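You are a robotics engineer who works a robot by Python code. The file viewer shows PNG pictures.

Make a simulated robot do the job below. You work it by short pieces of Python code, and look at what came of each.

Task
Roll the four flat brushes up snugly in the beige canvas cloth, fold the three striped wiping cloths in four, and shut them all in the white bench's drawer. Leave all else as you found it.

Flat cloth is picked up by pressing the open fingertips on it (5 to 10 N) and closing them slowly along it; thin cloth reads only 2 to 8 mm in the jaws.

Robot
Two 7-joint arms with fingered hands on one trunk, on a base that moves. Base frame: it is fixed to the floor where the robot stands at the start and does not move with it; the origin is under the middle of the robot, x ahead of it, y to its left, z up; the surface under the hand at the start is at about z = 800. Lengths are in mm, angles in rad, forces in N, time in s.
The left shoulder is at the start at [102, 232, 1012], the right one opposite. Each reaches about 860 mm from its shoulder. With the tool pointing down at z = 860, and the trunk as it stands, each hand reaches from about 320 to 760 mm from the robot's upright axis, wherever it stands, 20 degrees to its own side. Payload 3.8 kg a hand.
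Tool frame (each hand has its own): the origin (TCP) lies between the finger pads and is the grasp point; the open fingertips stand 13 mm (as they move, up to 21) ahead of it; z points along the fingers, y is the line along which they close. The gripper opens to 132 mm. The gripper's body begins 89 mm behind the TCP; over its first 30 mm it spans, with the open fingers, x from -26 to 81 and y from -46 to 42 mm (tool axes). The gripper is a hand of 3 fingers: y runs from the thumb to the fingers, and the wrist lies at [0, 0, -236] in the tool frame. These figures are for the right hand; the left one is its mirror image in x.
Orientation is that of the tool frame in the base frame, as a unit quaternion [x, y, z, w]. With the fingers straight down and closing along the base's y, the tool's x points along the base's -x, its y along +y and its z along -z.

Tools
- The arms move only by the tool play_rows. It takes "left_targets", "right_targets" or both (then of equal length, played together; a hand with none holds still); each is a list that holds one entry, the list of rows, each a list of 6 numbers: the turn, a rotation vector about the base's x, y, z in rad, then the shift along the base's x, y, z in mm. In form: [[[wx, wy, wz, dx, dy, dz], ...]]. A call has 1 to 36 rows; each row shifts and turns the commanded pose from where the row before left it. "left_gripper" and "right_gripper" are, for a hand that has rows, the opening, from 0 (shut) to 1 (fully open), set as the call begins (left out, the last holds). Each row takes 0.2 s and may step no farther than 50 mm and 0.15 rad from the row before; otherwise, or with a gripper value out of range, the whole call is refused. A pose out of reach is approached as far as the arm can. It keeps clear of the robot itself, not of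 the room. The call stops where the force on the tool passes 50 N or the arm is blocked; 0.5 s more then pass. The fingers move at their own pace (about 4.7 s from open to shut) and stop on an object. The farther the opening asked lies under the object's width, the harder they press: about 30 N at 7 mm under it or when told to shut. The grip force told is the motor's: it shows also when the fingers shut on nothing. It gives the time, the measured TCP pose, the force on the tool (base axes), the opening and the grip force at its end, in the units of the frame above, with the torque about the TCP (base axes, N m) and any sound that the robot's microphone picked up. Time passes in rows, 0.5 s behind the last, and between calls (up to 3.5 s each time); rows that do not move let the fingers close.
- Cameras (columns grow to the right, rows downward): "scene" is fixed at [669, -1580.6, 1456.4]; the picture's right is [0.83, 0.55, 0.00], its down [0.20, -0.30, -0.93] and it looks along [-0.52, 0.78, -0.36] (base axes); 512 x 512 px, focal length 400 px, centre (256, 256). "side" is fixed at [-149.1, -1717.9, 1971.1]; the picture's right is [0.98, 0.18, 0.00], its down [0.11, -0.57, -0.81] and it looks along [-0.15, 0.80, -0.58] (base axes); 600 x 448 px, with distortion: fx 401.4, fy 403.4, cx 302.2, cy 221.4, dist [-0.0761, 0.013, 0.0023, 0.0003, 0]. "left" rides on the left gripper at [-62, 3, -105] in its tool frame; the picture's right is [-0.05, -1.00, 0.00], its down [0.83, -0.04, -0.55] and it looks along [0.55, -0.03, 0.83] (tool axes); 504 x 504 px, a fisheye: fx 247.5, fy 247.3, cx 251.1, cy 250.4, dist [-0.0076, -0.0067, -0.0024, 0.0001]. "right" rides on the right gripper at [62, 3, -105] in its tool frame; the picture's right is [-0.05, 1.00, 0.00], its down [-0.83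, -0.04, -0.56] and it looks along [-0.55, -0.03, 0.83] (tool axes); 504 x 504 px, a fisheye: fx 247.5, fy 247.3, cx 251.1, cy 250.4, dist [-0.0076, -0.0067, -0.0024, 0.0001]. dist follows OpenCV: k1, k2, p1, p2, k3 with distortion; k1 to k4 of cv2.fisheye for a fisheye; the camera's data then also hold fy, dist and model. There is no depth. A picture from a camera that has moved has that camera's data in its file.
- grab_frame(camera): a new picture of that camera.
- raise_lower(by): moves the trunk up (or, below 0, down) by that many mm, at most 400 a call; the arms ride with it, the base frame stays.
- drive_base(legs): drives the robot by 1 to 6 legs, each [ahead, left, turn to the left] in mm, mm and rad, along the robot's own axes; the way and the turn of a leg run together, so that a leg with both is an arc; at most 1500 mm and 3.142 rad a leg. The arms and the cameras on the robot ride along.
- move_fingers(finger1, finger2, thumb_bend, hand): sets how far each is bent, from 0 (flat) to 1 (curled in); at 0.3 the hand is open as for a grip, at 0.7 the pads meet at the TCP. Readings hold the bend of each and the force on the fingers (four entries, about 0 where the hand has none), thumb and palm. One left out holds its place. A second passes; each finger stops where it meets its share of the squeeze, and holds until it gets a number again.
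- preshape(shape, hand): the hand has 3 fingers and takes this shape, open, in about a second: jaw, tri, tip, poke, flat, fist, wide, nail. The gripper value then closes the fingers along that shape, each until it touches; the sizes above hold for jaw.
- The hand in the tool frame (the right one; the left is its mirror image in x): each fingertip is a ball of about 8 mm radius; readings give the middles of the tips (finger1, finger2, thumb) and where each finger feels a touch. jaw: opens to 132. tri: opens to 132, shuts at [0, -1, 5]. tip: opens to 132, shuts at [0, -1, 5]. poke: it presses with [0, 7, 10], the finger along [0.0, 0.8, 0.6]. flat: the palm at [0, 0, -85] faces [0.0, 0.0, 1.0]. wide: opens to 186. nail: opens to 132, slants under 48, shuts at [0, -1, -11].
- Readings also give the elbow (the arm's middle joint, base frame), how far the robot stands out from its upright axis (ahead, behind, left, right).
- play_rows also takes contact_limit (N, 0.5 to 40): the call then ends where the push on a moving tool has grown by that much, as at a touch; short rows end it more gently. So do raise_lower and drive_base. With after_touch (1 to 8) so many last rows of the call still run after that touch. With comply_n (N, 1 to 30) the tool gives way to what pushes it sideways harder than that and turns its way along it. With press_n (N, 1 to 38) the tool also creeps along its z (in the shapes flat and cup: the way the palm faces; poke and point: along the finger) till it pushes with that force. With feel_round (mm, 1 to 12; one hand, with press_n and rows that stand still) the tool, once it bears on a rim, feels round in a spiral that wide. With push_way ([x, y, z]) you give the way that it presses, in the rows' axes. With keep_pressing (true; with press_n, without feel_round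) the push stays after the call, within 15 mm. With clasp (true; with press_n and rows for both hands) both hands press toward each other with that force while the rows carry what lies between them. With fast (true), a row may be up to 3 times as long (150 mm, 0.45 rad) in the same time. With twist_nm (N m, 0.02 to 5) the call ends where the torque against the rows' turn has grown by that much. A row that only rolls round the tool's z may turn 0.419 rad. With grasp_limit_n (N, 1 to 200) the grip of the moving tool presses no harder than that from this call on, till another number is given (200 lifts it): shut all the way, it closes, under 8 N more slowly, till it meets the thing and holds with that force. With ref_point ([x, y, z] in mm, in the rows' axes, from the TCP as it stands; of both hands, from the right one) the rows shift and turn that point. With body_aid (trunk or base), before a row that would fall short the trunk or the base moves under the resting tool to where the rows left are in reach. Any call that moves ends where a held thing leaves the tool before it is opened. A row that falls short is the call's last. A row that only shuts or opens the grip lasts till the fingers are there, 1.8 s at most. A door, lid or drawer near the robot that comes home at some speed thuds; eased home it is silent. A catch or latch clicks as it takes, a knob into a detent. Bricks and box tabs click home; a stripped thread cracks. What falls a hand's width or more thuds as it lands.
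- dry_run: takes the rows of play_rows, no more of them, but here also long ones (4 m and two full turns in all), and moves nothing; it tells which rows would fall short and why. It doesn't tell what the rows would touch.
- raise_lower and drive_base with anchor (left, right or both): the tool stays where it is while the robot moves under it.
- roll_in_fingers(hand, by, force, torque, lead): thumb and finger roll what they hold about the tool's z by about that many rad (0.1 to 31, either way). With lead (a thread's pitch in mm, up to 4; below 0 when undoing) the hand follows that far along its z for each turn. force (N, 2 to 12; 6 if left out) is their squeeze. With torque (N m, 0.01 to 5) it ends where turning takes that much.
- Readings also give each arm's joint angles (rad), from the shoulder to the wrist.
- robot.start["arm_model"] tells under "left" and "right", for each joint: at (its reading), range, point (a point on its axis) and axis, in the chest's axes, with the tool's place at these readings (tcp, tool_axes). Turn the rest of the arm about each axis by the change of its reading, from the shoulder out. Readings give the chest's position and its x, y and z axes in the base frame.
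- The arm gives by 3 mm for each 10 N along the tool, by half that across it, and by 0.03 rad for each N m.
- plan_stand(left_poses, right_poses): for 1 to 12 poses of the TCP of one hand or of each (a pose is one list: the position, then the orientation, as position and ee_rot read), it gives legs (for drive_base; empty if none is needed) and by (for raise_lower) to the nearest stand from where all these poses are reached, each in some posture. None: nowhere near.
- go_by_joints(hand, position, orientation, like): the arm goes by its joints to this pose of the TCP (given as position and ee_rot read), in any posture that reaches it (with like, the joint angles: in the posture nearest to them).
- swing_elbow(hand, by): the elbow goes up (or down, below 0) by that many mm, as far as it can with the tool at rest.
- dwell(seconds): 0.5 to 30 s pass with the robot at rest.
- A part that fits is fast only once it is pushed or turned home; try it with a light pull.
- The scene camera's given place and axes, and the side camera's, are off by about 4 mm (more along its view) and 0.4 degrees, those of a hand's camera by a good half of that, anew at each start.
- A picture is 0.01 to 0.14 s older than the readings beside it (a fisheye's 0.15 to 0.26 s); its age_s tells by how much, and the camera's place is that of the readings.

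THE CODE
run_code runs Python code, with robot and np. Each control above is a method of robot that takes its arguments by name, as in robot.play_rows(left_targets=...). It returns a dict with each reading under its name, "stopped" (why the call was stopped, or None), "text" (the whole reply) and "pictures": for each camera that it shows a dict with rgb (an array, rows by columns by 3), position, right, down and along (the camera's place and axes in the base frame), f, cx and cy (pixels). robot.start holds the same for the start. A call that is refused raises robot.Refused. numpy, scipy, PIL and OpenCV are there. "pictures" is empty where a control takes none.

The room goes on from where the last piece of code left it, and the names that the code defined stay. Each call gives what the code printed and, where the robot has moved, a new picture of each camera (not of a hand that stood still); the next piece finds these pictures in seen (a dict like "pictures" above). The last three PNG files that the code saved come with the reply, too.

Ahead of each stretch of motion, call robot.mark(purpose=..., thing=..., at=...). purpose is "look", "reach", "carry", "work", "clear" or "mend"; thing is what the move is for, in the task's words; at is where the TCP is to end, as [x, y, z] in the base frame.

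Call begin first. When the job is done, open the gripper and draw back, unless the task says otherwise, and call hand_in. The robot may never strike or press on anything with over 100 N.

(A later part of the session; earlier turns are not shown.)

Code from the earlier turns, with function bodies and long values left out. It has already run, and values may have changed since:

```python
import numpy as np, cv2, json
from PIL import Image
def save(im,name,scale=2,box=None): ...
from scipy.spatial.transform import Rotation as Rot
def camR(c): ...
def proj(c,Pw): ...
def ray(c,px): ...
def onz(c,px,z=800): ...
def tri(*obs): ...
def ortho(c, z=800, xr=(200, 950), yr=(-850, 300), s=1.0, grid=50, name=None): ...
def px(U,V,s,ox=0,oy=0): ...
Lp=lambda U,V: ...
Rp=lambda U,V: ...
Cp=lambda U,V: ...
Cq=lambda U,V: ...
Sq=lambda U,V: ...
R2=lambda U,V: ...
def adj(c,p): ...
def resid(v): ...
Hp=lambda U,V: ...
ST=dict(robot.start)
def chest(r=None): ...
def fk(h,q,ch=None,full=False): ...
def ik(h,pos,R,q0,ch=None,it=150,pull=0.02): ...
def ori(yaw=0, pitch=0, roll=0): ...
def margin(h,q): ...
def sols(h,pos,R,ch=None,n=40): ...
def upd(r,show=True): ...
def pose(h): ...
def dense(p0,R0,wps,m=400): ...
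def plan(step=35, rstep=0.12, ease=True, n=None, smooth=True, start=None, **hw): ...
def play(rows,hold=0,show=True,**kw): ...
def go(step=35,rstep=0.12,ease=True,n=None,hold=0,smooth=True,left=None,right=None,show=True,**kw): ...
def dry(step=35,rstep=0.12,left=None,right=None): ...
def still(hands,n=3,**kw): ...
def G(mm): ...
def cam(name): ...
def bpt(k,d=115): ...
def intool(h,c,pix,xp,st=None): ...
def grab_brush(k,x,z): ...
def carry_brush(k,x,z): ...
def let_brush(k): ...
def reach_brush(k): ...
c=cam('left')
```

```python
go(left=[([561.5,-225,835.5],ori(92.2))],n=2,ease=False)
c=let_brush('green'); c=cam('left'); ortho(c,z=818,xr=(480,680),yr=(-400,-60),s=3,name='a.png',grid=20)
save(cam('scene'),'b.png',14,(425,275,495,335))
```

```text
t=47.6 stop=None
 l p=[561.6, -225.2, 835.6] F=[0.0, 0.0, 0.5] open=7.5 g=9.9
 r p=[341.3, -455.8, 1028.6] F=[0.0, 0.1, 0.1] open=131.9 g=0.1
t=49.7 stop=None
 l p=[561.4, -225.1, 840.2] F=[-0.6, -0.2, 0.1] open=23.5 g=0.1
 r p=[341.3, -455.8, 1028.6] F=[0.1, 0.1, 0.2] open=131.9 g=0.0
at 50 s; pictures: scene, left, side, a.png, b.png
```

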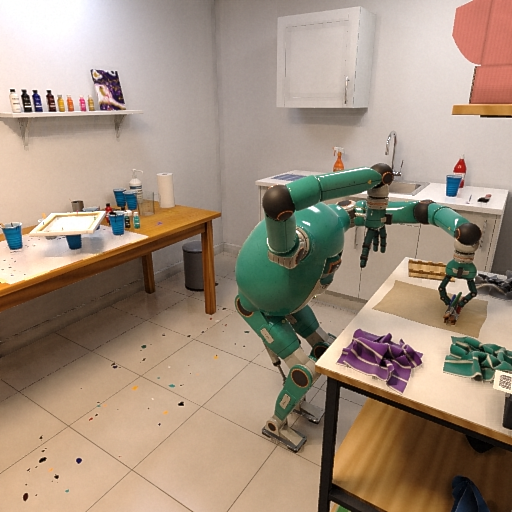

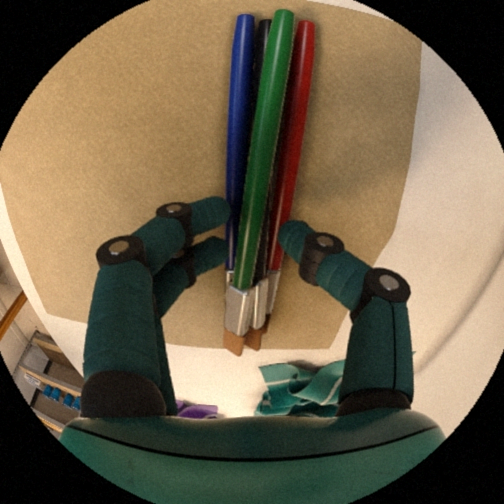

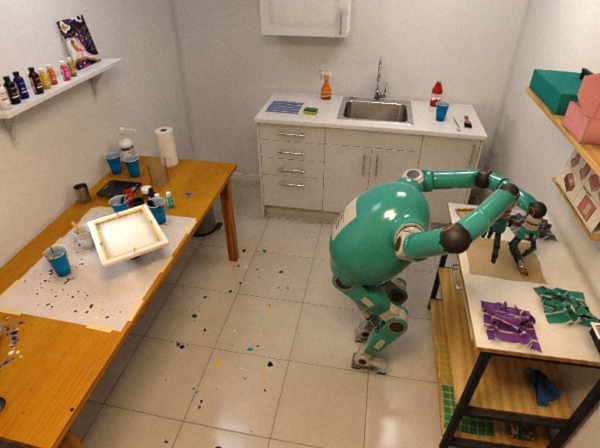

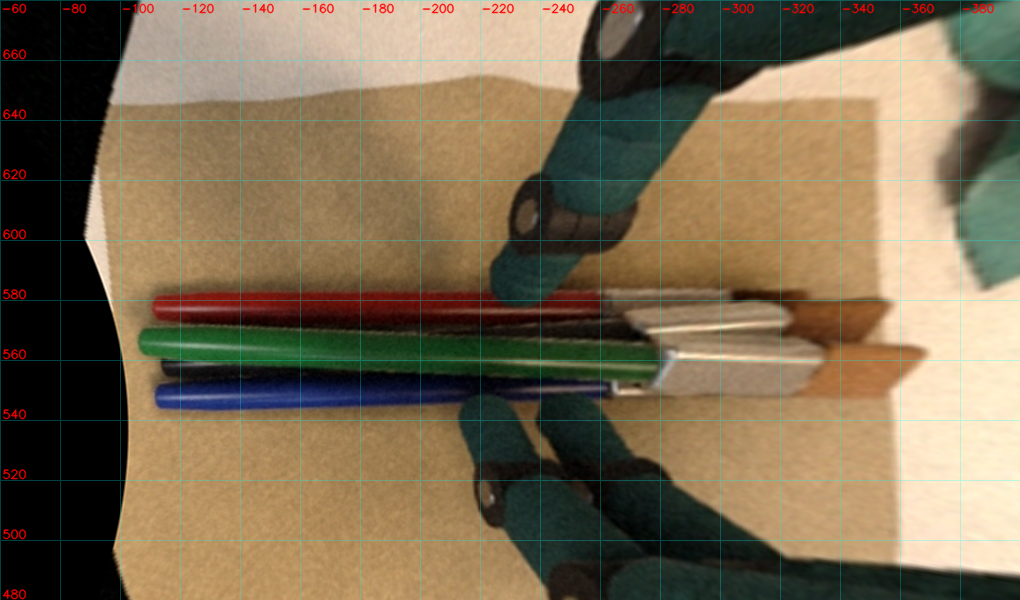

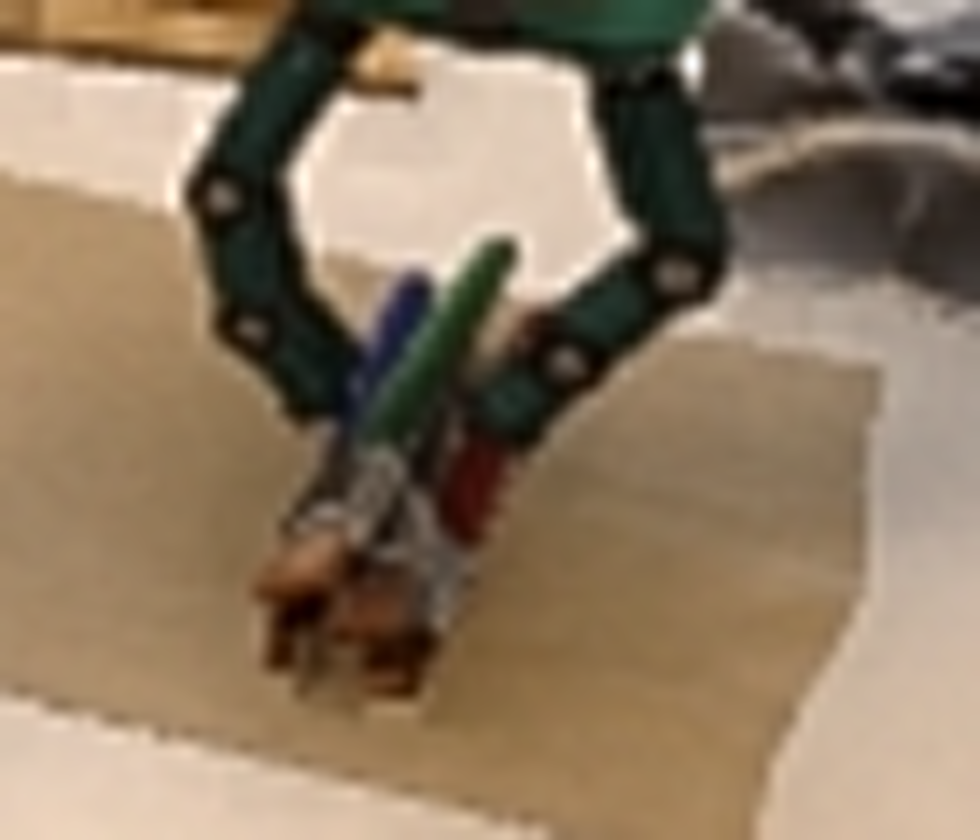

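```python
sd=cam('side'); sc=cam('scene')
save(sd,'a.png',5,(480,40,600,280)); save(sc,'b.png',4,(400,0,512,200))
def ony(c,pix,y): d=ray(c,pix); return c['position']+d*(y-c['position'][1])/d[1]
def onx(c,pix,x): d=ray(c,pix); return c['position']+d*(x-c['position'][0])/d[0]
n=np.cross(ray(sd,(526,92)),ray(sd,(599,165))); d=ray(sc,(453,106))
print('shelf edge',sc['position']+d*(n@(sd['position']-sc['position']))/(n@d))
for x in(700,750,780,800): print(x,onx(sd,(553,178),x).round(0),onx(sd,(592,238),x).round(0),onx(sd,(526,92),x).round(0))
for h,y,q0 in(('left',-152,ST['left_joint angles']),('right',-292,[2.36,0.82,-1.71,1.38,1.92,-1.38,-2.15])):
    q=q0
    for x,z,pt in[(628,860,0),(628,820,0),(600,860,25),(530,845,60)]:
        q,ep,er,el=ik(h,np.array([x,y,z]),ori(90,pt),q); print(h,q.round(2),round(ep,1),el.round(0))
print(ST['left_joint angles'],ST['chest position'])
```

```text
shelf edge [ 532.9385215  -695.41625748 1450.35878701]
700 [ 700.   40. 1093.] [ 700. -417. 1096.] [ 700.  717. 1279.]
750 [ 750.  145. 1041.] [ 750. -340. 1044.] [ 750.  861. 1238.]
780 [ 780.  207. 1010.] [ 780. -294. 1013.] [ 780.  948. 1213.]
800 [800. 249. 989.] [ 800. -263.  993.] [ 800. 1005. 1197.]
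left [ 2.28  0.63 -1.43  0.87 -1.39  1.65  0.74] 0.0 [ 390.   27. 1068.]
left [ 2.22  0.63 -1.45  0.91 -1.4   1.58  0.76] 0.0 [ 393.   32. 1048.]
left [ 2.31  0.92 -1.5   1.65 -1.73  1.35  1.27] 0.0 [ 368.  116. 1090.]
left [ 2.25  0.93 -1.71  2.3  -2.59  1.61  2.02] 0.0 [ 371.  124. 1069.]
right [ 2.37  0.65 -1.67  0.89  1.95 -1.55 -2.43] 0.0 [ 384. -465. 1092.]
right [ 2.31  0.66 -1.66  0.93  1.92 -1.48 -2.41] 0.0 [ 389. -471. 1072.]
right [ 2.48  0.94 -1.76  1.66  1.53 -1.19 -1.86] 0.0 [ 356. -547. 1131.]
right [ 2.45  0.91 -1.94  2.32  0.59 -1.5  -0.97] 0.0 [ 361. -545. 1119.]
[2.276, 0.609, -1.419, 1.168, -1.375, 1.592, 1.096] [24.6, -218.0, 999.9]
at 50 s; pictures: a.png, b.png
```

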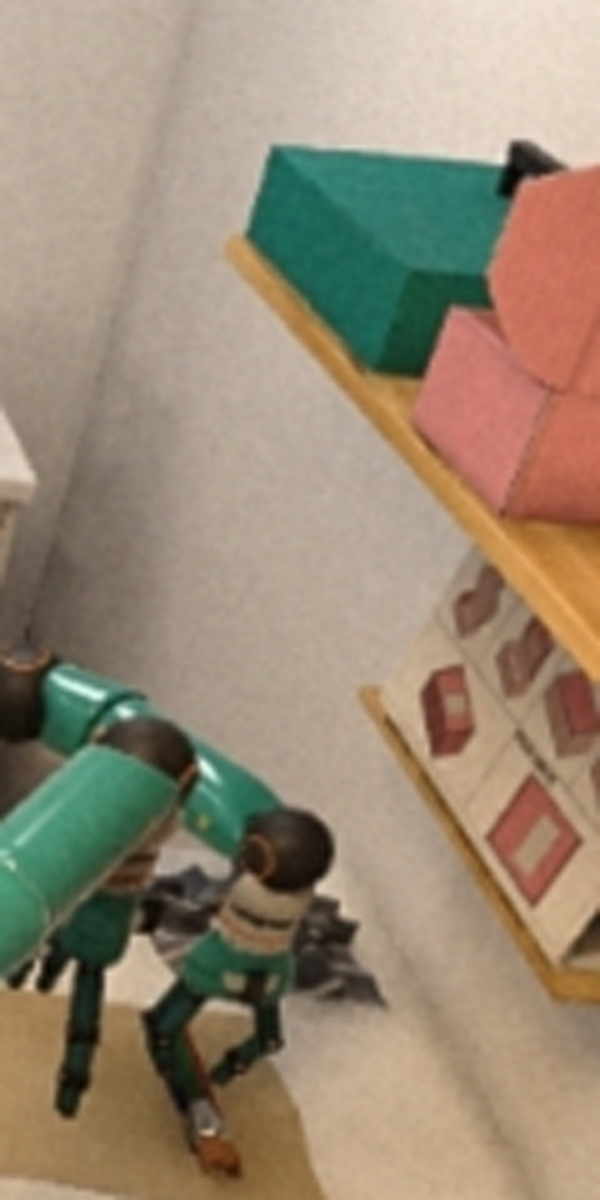

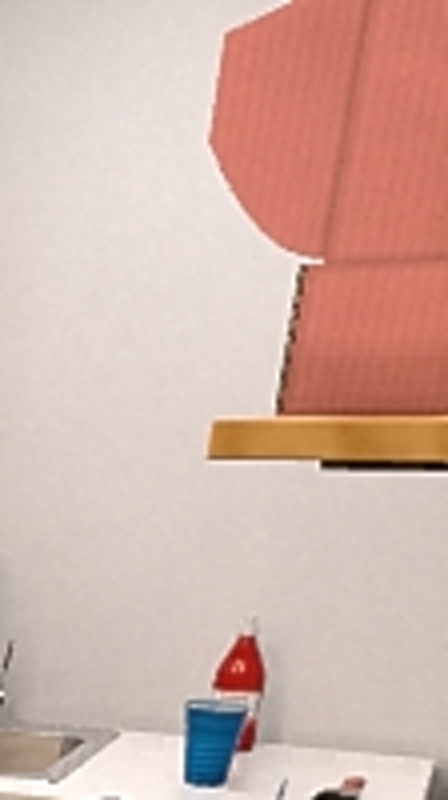

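```python
tgt=np.array([470,-400,970.])
q,ep,er,el=ik('right',tgt,ori(90),[2.45,1.0,-1.6,1.7,1.95,-1.6,-2.1]); print(q.round(2),ep,el)
q0=np.array(ST['right_joint angles'])
for s in np.linspace(0,1,9):
    p,R_,pts,_=fk('right',q0+(q-q0)*s,None,True); print(p.round(0),R_[:,2].round(2),pts[3].round(0))
robot.mark(purpose='reach',thing='beige canvas cloth',at=[626,-292,820])
try:
    r=upd(robot.go_by_joints(hand='right',position=tgt.tolist(),orientation=Rot.from_matrix(ori(90)).as_quat().tolist(),like=q.tolist()))
    print(ST['right_joint angles'],ST['right_elbow'])
except robot.Refused as e: print('refused',e)
```

```text
[ 2.55  1.27 -1.52  1.73  2.03 -1.71 -2.12] 0.003278659607913666 [ 295.01838222 -636.5697499  1152.64456796]
[ 341. -456. 1028.] [ 0.01  0.   -1.  ] [ 145. -676. 1208.]
[ 356. -507. 1035.] [ 0.07  0.1  -0.99] [ 117. -711. 1179.]
[ 370. -541. 1026.] [ 0.11  0.22 -0.97] [ 111. -739. 1141.]
[ 388. -550. 1006.] [ 0.1   0.32 -0.94] [ 126. -754. 1102.]
[ 410. -535.  984.] [ 0.06  0.38 -0.92] [ 159. -755. 1074.]
[ 431. -501.  967.] [-0.    0.39 -0.92] [ 203. -742. 1063.]
[ 448. -459.  958.] [-0.05  0.33 -0.94] [ 247. -716. 1073.]
[ 460. -422.  959.] [-0.06  0.19 -0.98] [ 280. -679. 1105.]
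[ 470. -400.  970.] [-0.  0. -1.] [ 295. -637. 1153.]
t=54.5 stop=None
 l p=[561.3, -225.2, 840.3] F=[-0.3, 0.1, 0.7] open=23.5 g=0.1
 r p=[469.8, -400.2, 970.0] F=[-0.2, 0.0, 0.2] open=131.9 g=0.0
[2.485, 1.264, -1.422, 1.735, 2.002, -1.752, -2.096] [300.9, -637.8, 1141.1]
at 54 s; pictures: scene, right, side
```

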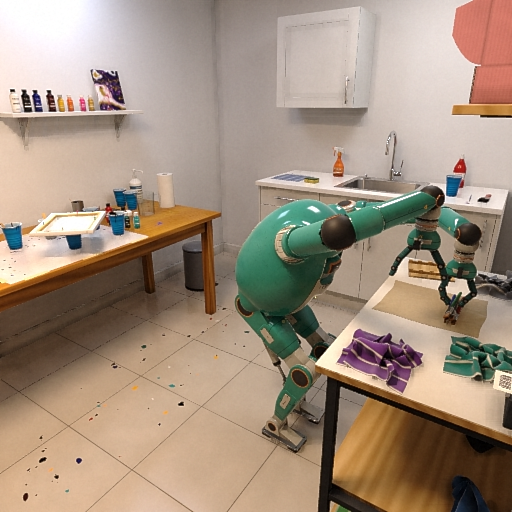

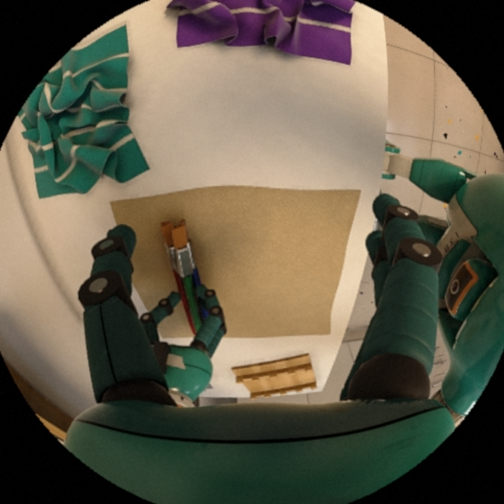

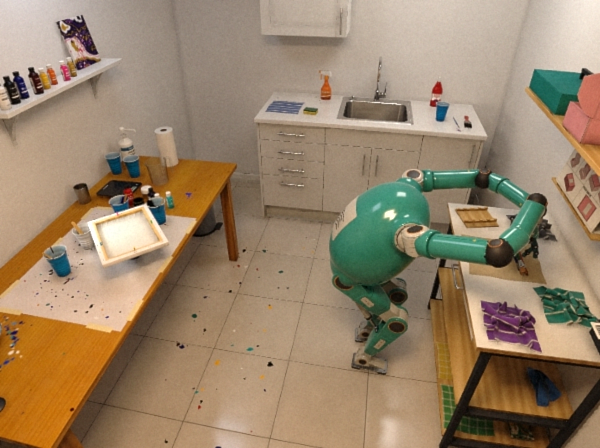

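```python
S3=cam('right')
L=[([563,-222,866],ori(91)),([612,-165,872],ori(90)),([626,-152,845],None)]
R_=[([510,-375,945],ori(90)),([610,-305,885],None),([627,-292,845],None)]
dry(left=L,right=R_,step=20)
robot.mark(purpose='reach',thing='beige canvas cloth',at=[626,-152,820])
go(left=L,right=R_,n=16,left_gripper=G(34),right_gripper=G(34))
cl=cam('left');cr=cam('right')
a=ortho(cl,z=805,xr=(500,700),yr=(-400,-50),s=3,grid=20); b=ortho(cr,z=805,xr=(500,700),yr=(-400,-50),s=3,grid=20)
Image.fromarray(np.vstack([a,b])).save('a.png')
```

```text
14 rows: every row is in reach
left fingertips at the last pose, as now bent (base frame): [[606.0, -140.0, 839.0], [606.0, -164.0, 840.0], [647.0, -152.0, 841.0]]
right fingertips at the last pose, as now bent (base frame): [[553.0, -303.0, 840.0], [553.0, -279.0, 840.0], [702.0, -292.0, 841.0]]
t=58.1 stop=None
 l p=[626.4, -151.5, 844.6] F=[0.3, 0.0, 0.2] open=34.3 g=0.0
 r p=[627.2, -292.1, 844.9] F=[-0.2, 0.0, 0.0] open=34.7 g=0.1
at 58 s; pictures: scene, right, left, side, a.png
```

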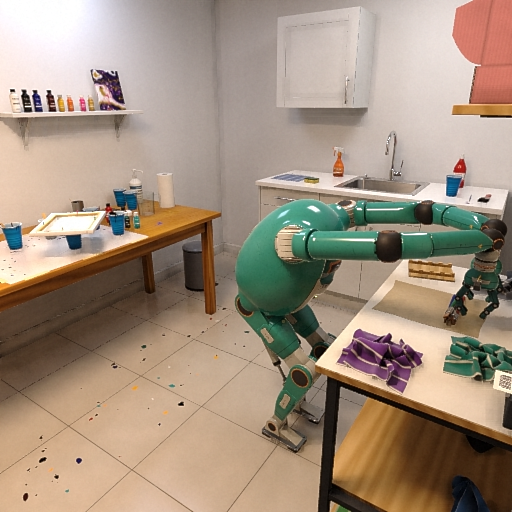

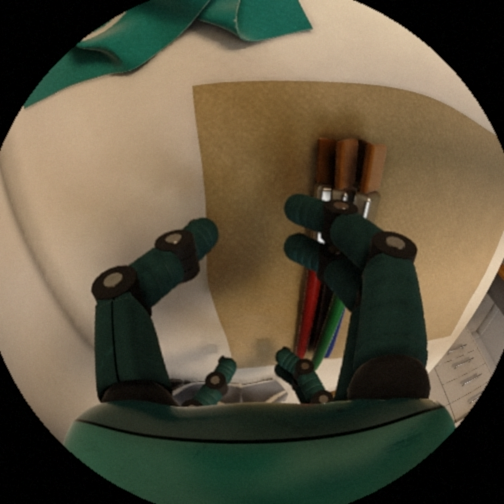

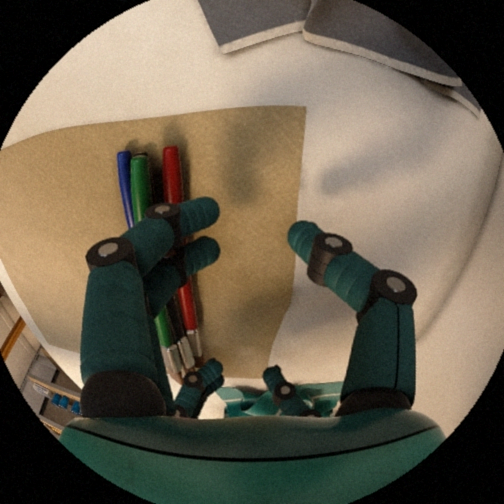

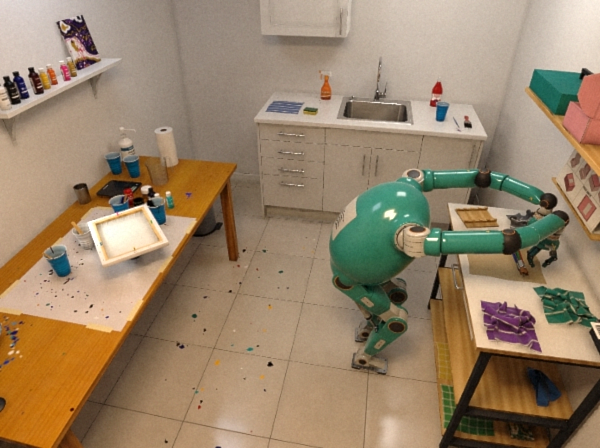

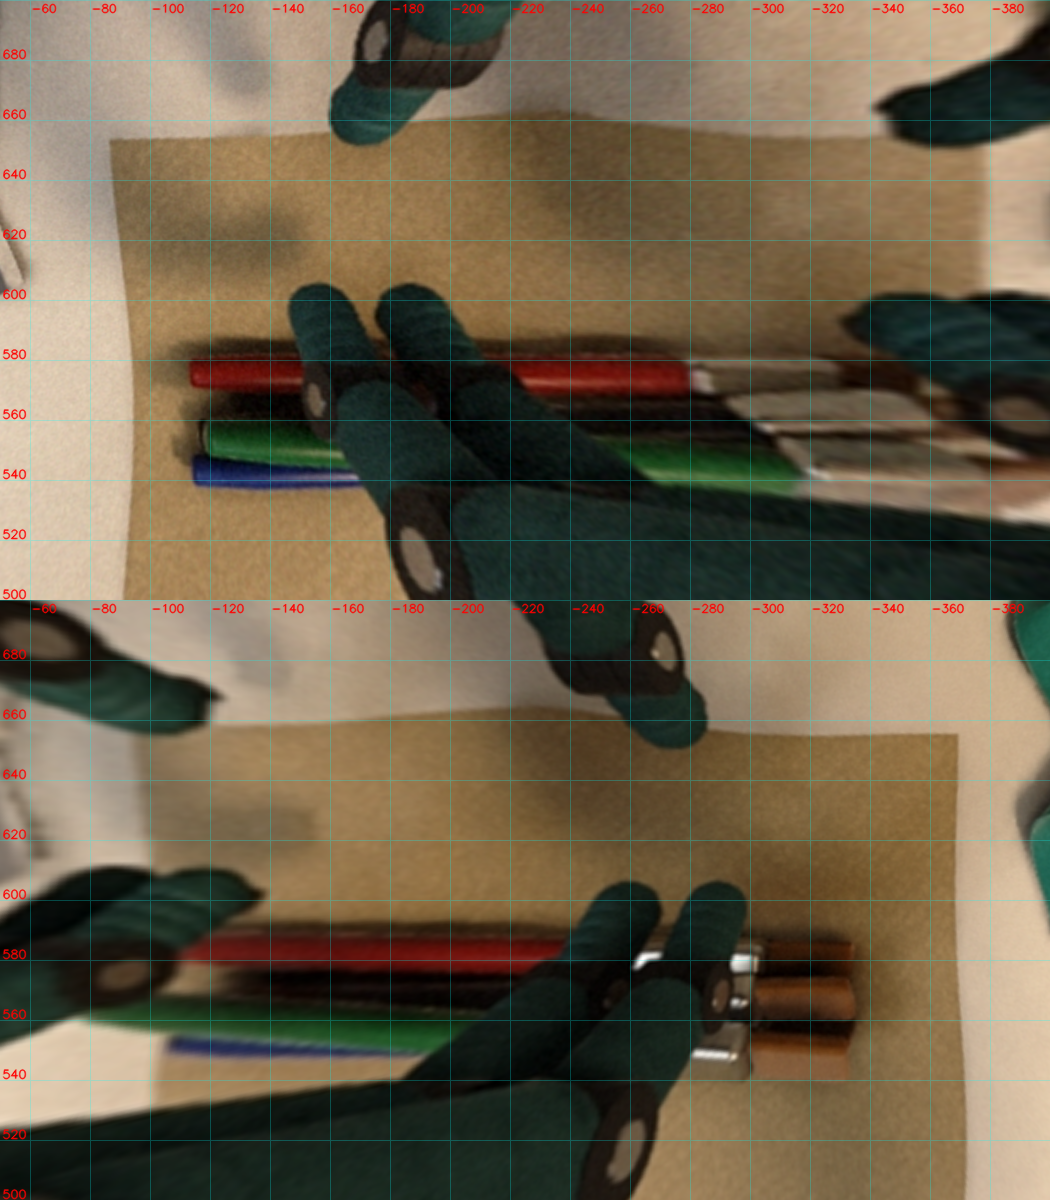

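```python
go(left=[([626.5,-152,822],ori(90))],right=[([626.5,-292,821],ori(90))],step=15)
r=still(['left','right'],5,press_n=6)
print(ST['left_finger forces'],ST['right_finger forces'])
```

```text
t=59.4 stop=None
 l p=[626.3, -152.0, 822.0] F=[-0.2, 0.8, 0.0] open=34.3 g=0.1
 r p=[626.4, -292.3, 820.5] F=[0.1, 0.1, 0.3] open=34.7 g=0.0
t=60.9 stop=None
 l p=[625.5, -152.4, 820.8] F=[-0.7, 1.0, 5.7] open=34.3 g=0.0
 r p=[626.5, -291.7, 816.7] F=[0.6, -0.4, 6.7] open=34.3 g=0.0
[0.0, 0.0, 0.1, 0.0, 0.1, 0.1] [0.0, 0.0, 0.0, 0.1, 0.1, 0.1]
at 61 s; pictures: scene, right, left, side
```

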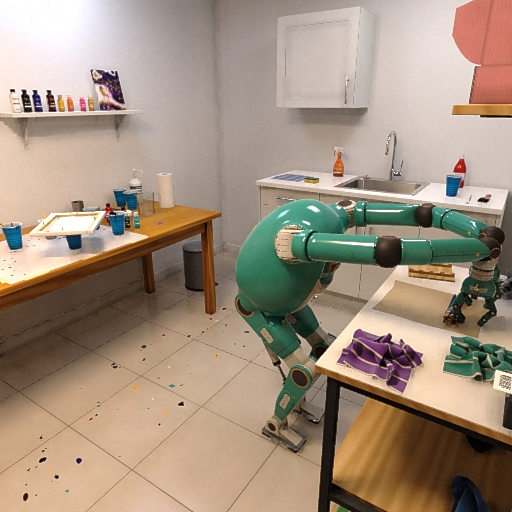

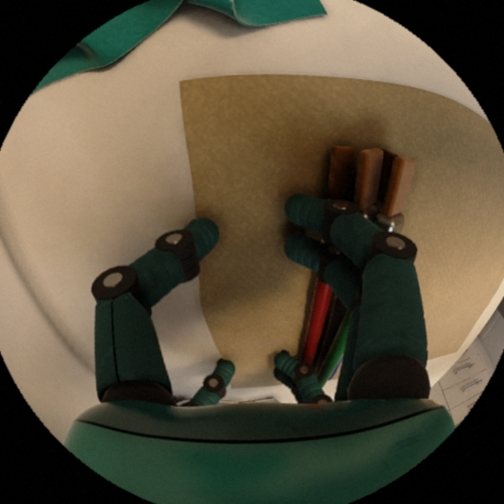

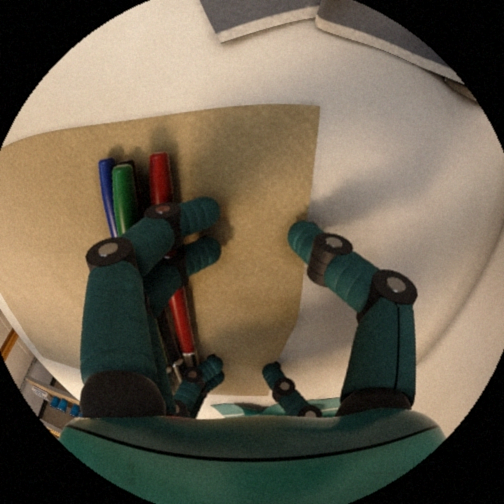

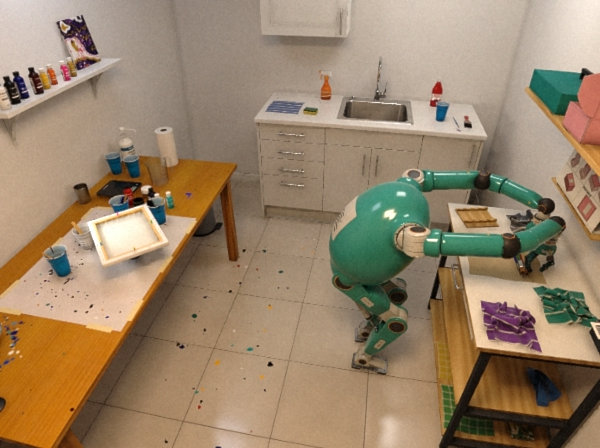

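```python
robot.mark(purpose='work',thing='beige canvas cloth',at=[626,-152,820])
r=still(['left','right'],8,press_n=6,left_gripper=0,right_gripper=0,grasp_limit_n=25)
print(ST['left_fingertips'],ST['right_fingertips'],ST['left_finger forces'],ST['right_finger forces'])
def both(name='a.png',s=2,box=(90,60,420,420)):
    cl=cam('left');cr=cam('right')
    f=lambda c: cv2.resize(np.asarray(c['rgb'])[box[1]:box[3],box[0]:box[2]],None,fx=s,fy=s,interpolation=cv2.INTER_CUBIC)
    im=np.hstack([f(cl),f(cr)]).astype(np.float32)/255
    Image.fromarray((255*im**0.75).astype(np.uint8)).save(name); return cl,cr
both(); save(cam('scene'),'b.png',10,(420,265,512,345))
```

```text
t=64.8 stop=None
 l p=[626.1, -153.7, 820.6] F=[-0.3, -1.7, 6.6] open=0.0 g=25.3
 r p=[627.1, -290.4, 816.7] F=[1.2, 1.8, 5.8] open=0.0 g=24.6
[[-11.9, 2.4, 5.2], [11.8, 5.4, 4.7], [-0.1, -6.5, 4.1]] [[12.0, 3.3, 5.0], [-12.6, 3.7, 5.0], [-0.5, -6.3, 3.8]] [0.0, 0.0, 0.1, 0.0, 0.1, 0.0] [0.1, 0.0, 0.0, 0.0, 3.6, 0.0]
at 65 s; pictures: scene, right, left, side, a.png, b.png
```

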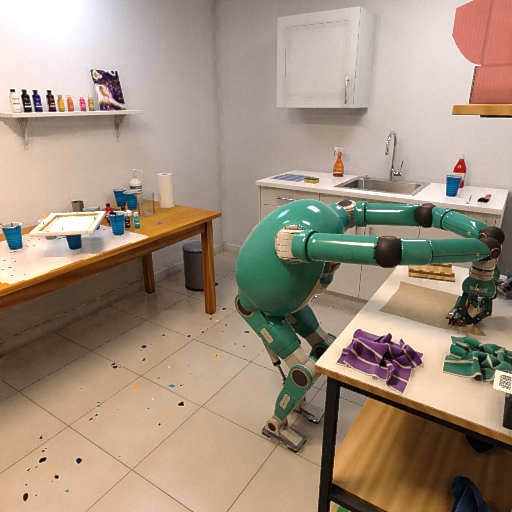

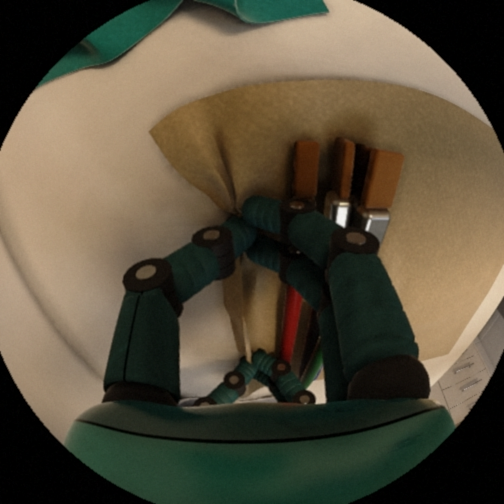

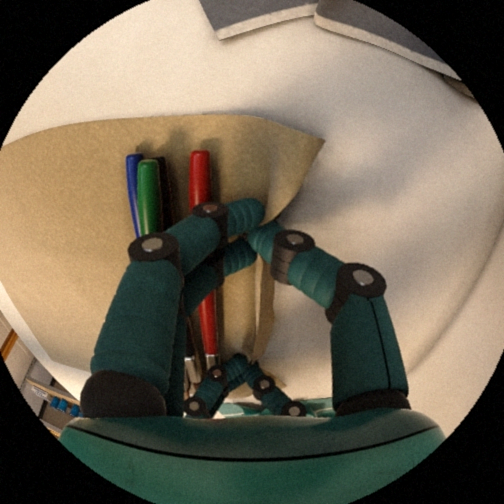

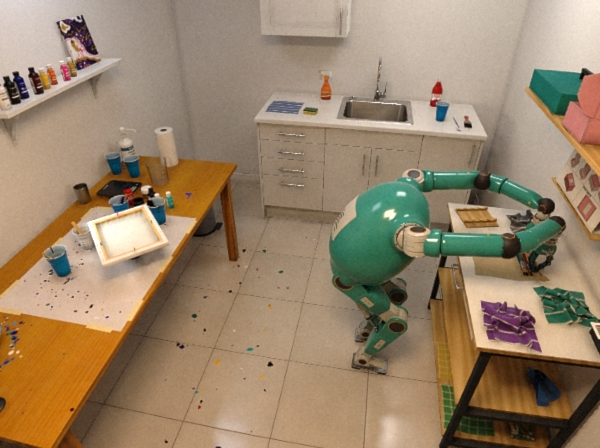

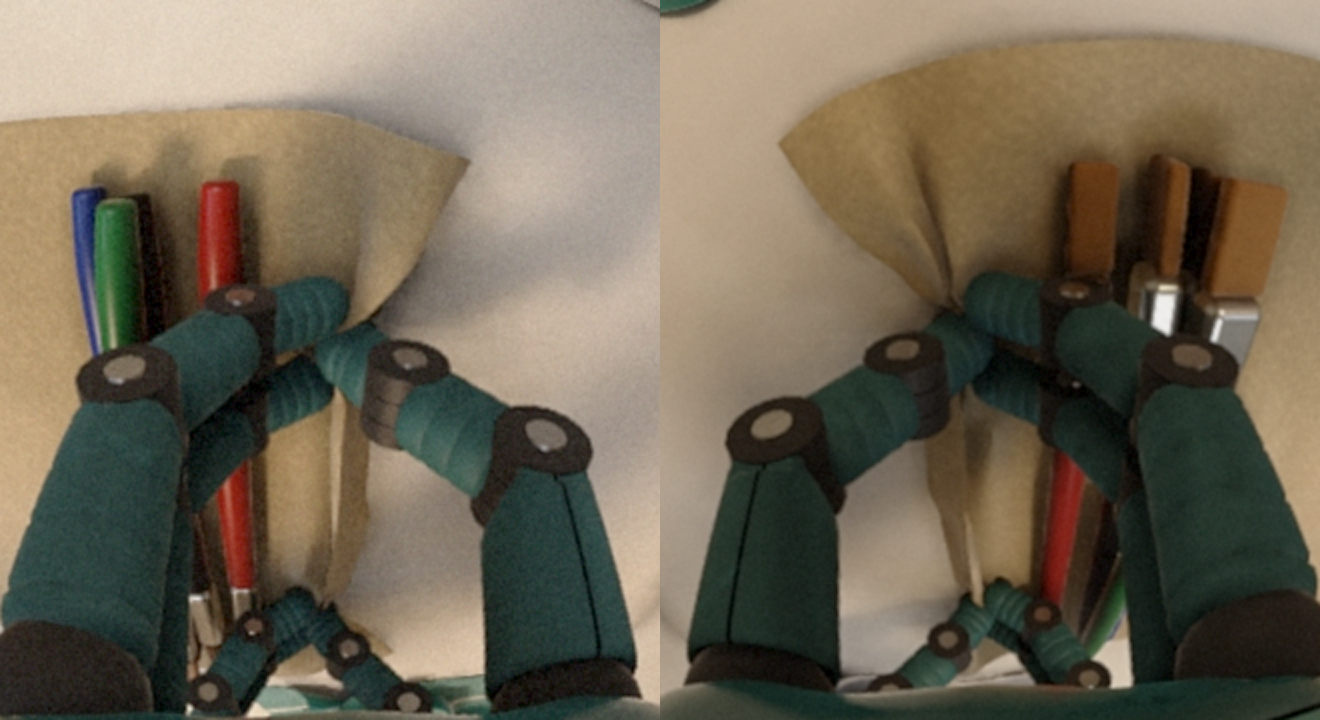

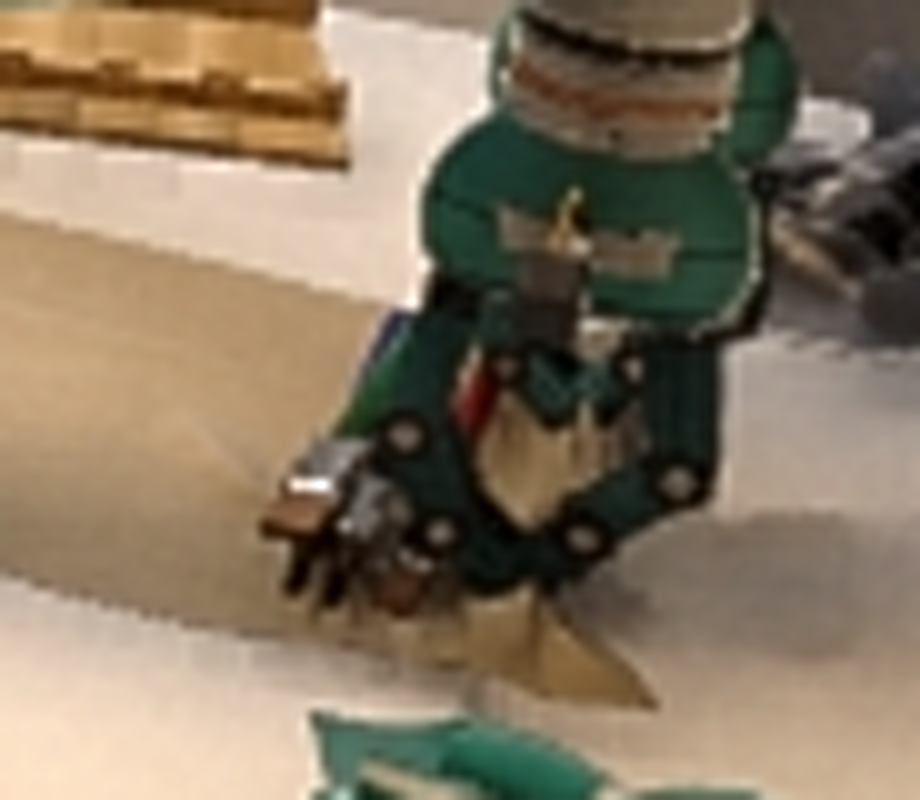

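```python
DZ={'left':0,'right':-4}
def tipw(h,x,y,z,pt,yaw=90,roll=0):
    R=ori(yaw,pt,roll); return (np.array([x,y,z+DZ[h]])-5*R[:,2],R)
path=[(620,836,8),(598,851,25),(574,851,42),(556,845,55)]
L=[tipw('left',x,-152,z,pt) for x,z,pt in path]; R_=[tipw('right',x,-292,z,pt) for x,z,pt in path]
dry(left=L,right=R_,step=12,rstep=0.1)
robot.mark(purpose='work',thing='beige canvas cloth',at=L[-1][0].tolist())
go(left=L,right=R_,step=12,rstep=0.1)
both(box=(40,20,460,420),s=1.8); save(cam('scene'),'b.png',10,(410,265,502,345)); save(cam('side'),'c.png',10,(470,215,570,295))
```

```text
12 rows: every row is in reach
left fingertips at the last pose, as now bent (base frame): [[554.0, -139.0, 839.0], [553.0, -163.0, 837.0], [559.0, -151.0, 847.0]]
right fingertips at the last pose, as now bent (base frame): [[554.0, -305.0, 835.0], [553.0, -281.0, 834.0], [558.0, -293.0, 843.0]]
t=67.7 stop=None
 l p=[552.0, -152.6, 844.5] F=[0.2, -3.5, 0.3] open=0.0 g=25.0
 r p=[550.7, -291.3, 841.9] F=[0.0, 3.9, 2.4] open=0.0 g=24.7
at 68 s; pictures: scene, right, left, side, a.png, b.png, c.png
```

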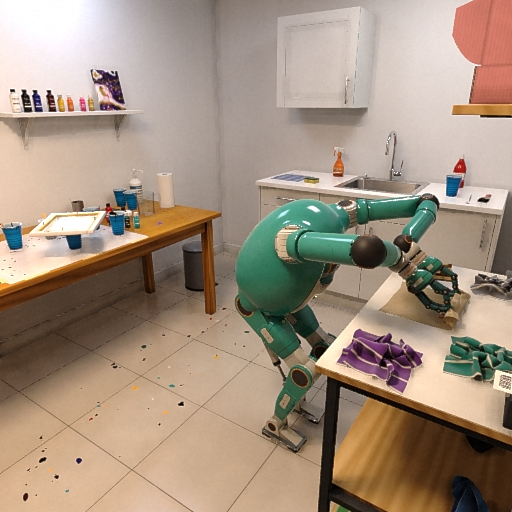

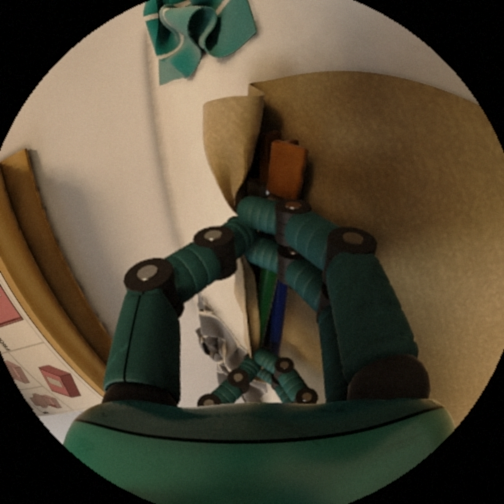

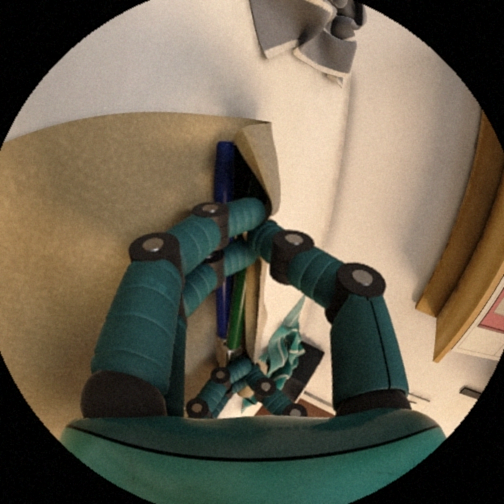

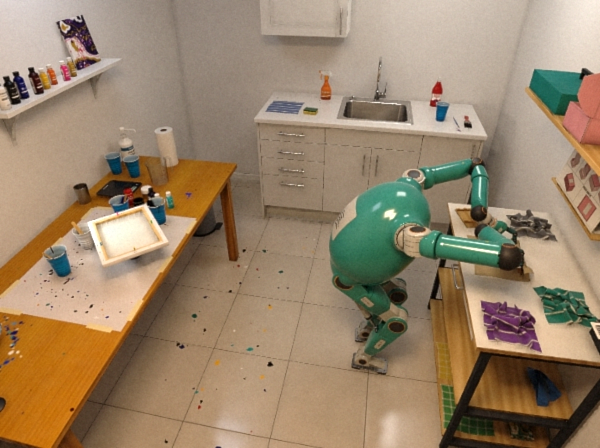

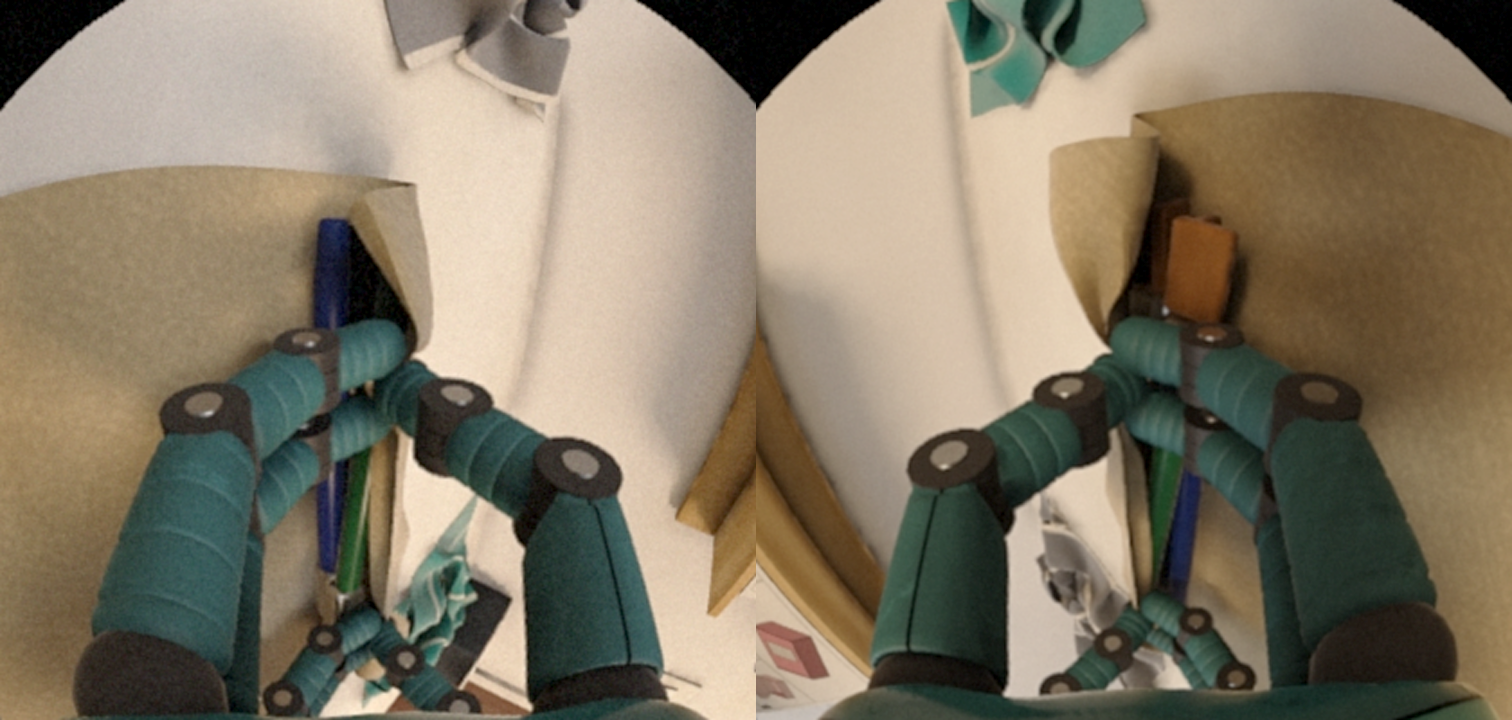

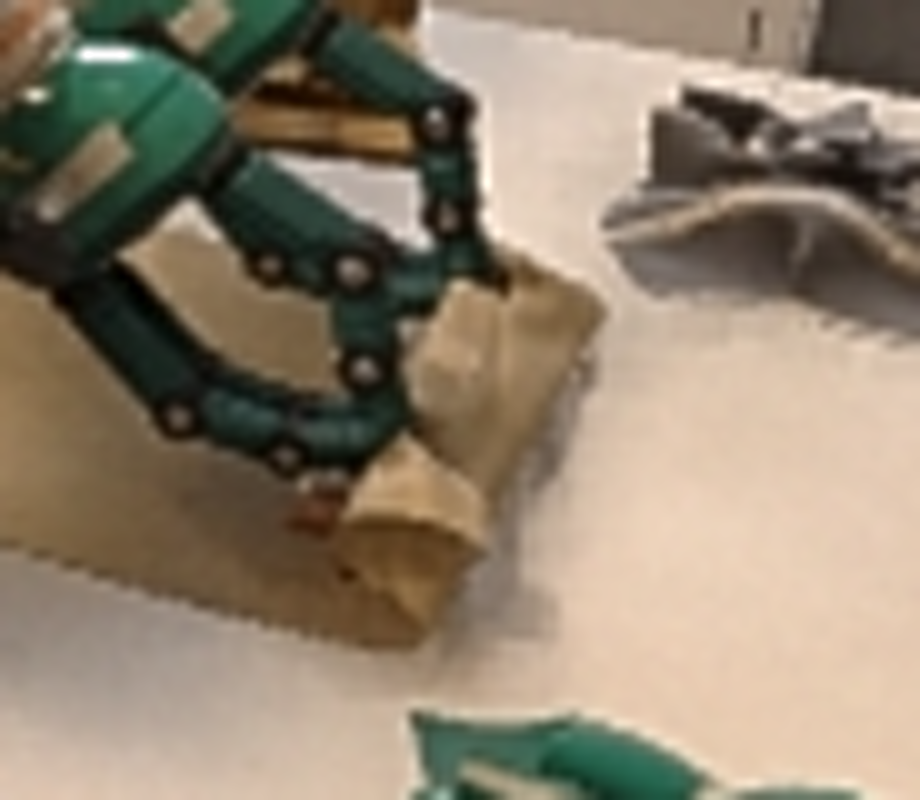

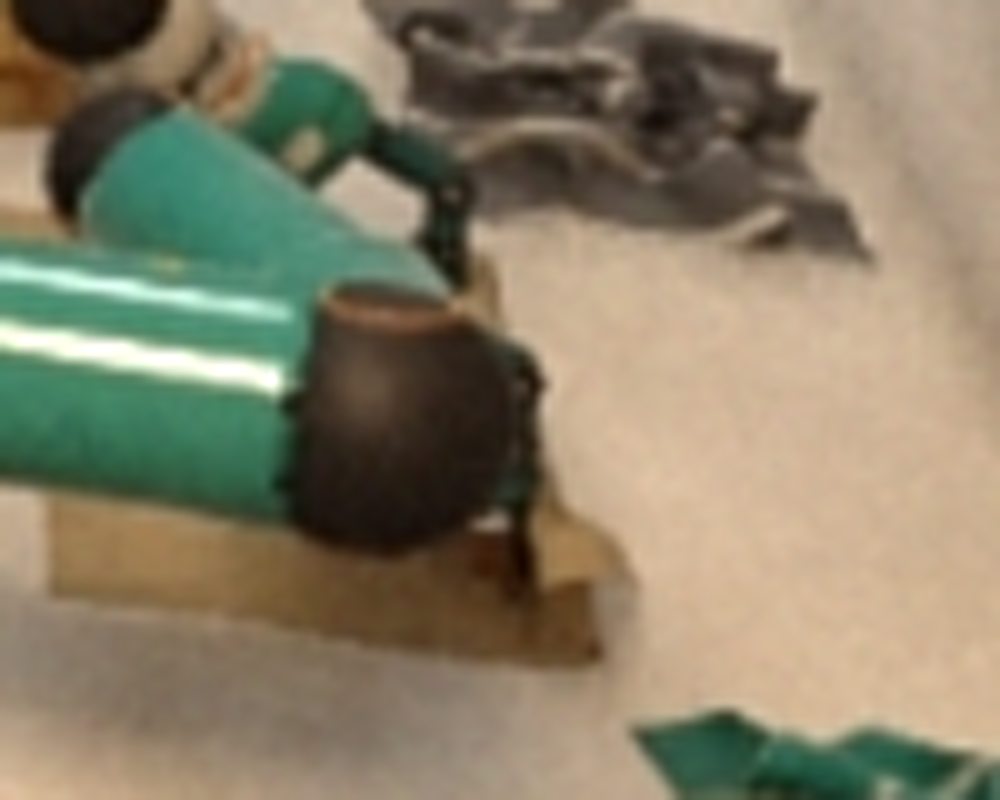

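```python
cl=cam('left');cr=cam('right');sd=cam('side');sc=cam('scene')
print('NR',onz(sd,px(50,592,10,470,215),805),'fold R',onz(sd,px(598,660,10,470,215),807),onz(sc,px(400,645,10,410,265),807))
a=ortho(cl,z=812,xr=(330,650),yr=(-400,-50),s=2,grid=20); b=ortho(cr,z=808,xr=(330,650),yr=(-400,-50),s=2,grid=20)
Image.fromarray(np.hstack([a,b])).save('a.png')
print(ST['left_joint angles'],ST['right_joint angles'],ST['left_elbow'],ST['right_elbow'])
```

```text
NR [ 354.4369483 -358.9534016  805.       ] fold R [ 581.69137472 -361.95522593  807.        ] [ 575.55034121 -366.55795052  807.        ]
[2.215, 0.963, -1.616, 2.203, -2.478, 1.508, 1.881] [2.278, 0.984, -1.709, 2.224, 0.658, -1.459, -1.206] [367.1, 135.0, 1065.0] [363.0, -573.0, 1081.0]
at 68 s; pictures: a.png
```

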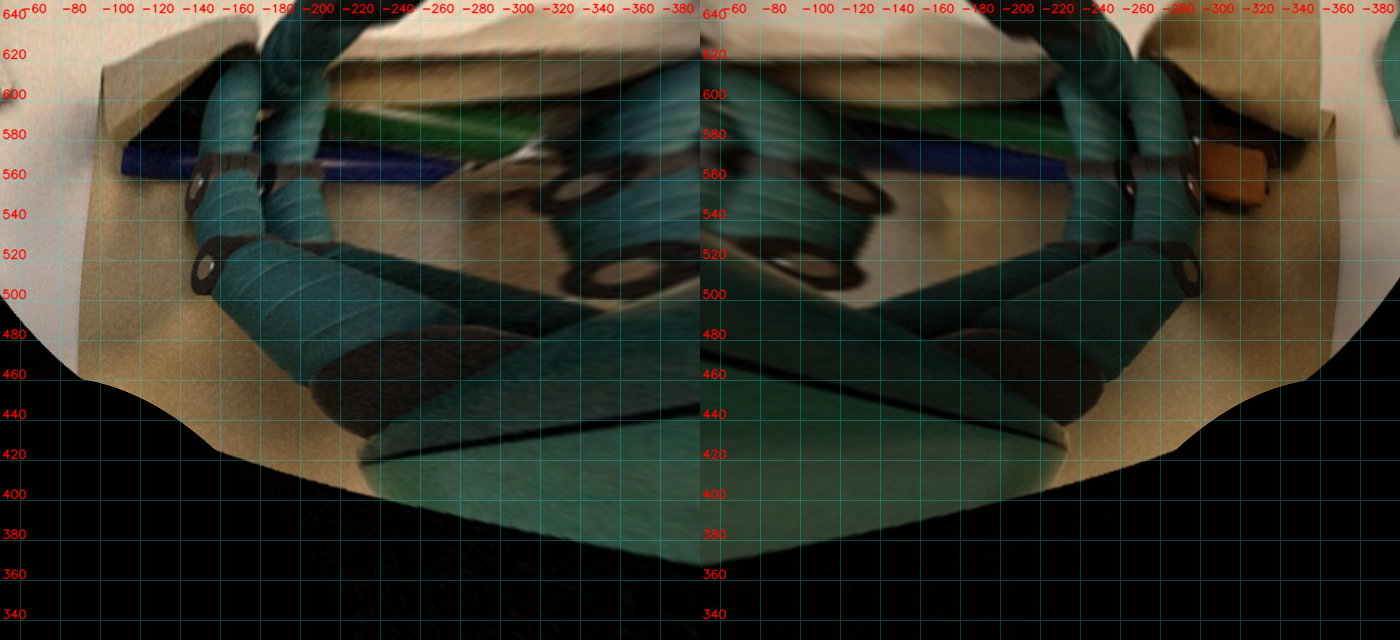

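```python
path=[(546,839,55),(539,832,55)]
L=[tipw('left',x,-153,z,pt) for x,z,pt in path]; R_=[tipw('right',x,-291,z,pt) for x,z,pt in path]
robot.mark(purpose='work',thing='beige canvas cloth',at=L[-1][0].tolist())
go(left=L,right=R_,step=8,rstep=0.1)
both('a.png',box=(40,20,460,420),s=1.8)
robot.mark(purpose='clear',thing='beige canvas cloth',at=[505,-153,850])
rows=np.array([[0,0,0,0,0,1],[0,0,0,0,0,2],[0,0,0,-2,0,2],[0,0,0,-6,0,1],[0,0,0,-10,0,3],[0,0,0,-8,0,5]],float)
play({'left':rows,'right':rows},left_gripper=G(20),right_gripper=G(20))
both('b.png',box=(40,20,460,420),s=1.8); save(cam('scene'),'c.png',10,(410,265,502,345))
```

```text
t=69.4 stop=None
 l p=[534.1, -152.6, 834.8] F=[0.4, -2.9, 0.3] open=0.0 g=24.6
 r p=[534.7, -290.3, 832.3] F=[-1.0, 3.9, 4.8] open=0.0 g=25.1
t=72.6 stop=None
 l p=[509.0, -150.7, 848.2] F=[0.4, 0.4, -0.3] open=21.1 g=0.0
 r p=[510.0, -293.8, 843.2] F=[0.0, 0.1, -0.4] open=19.0 g=0.0
at 73 s; pictures: scene, right, left, side, a.png, b.png, c.png
```

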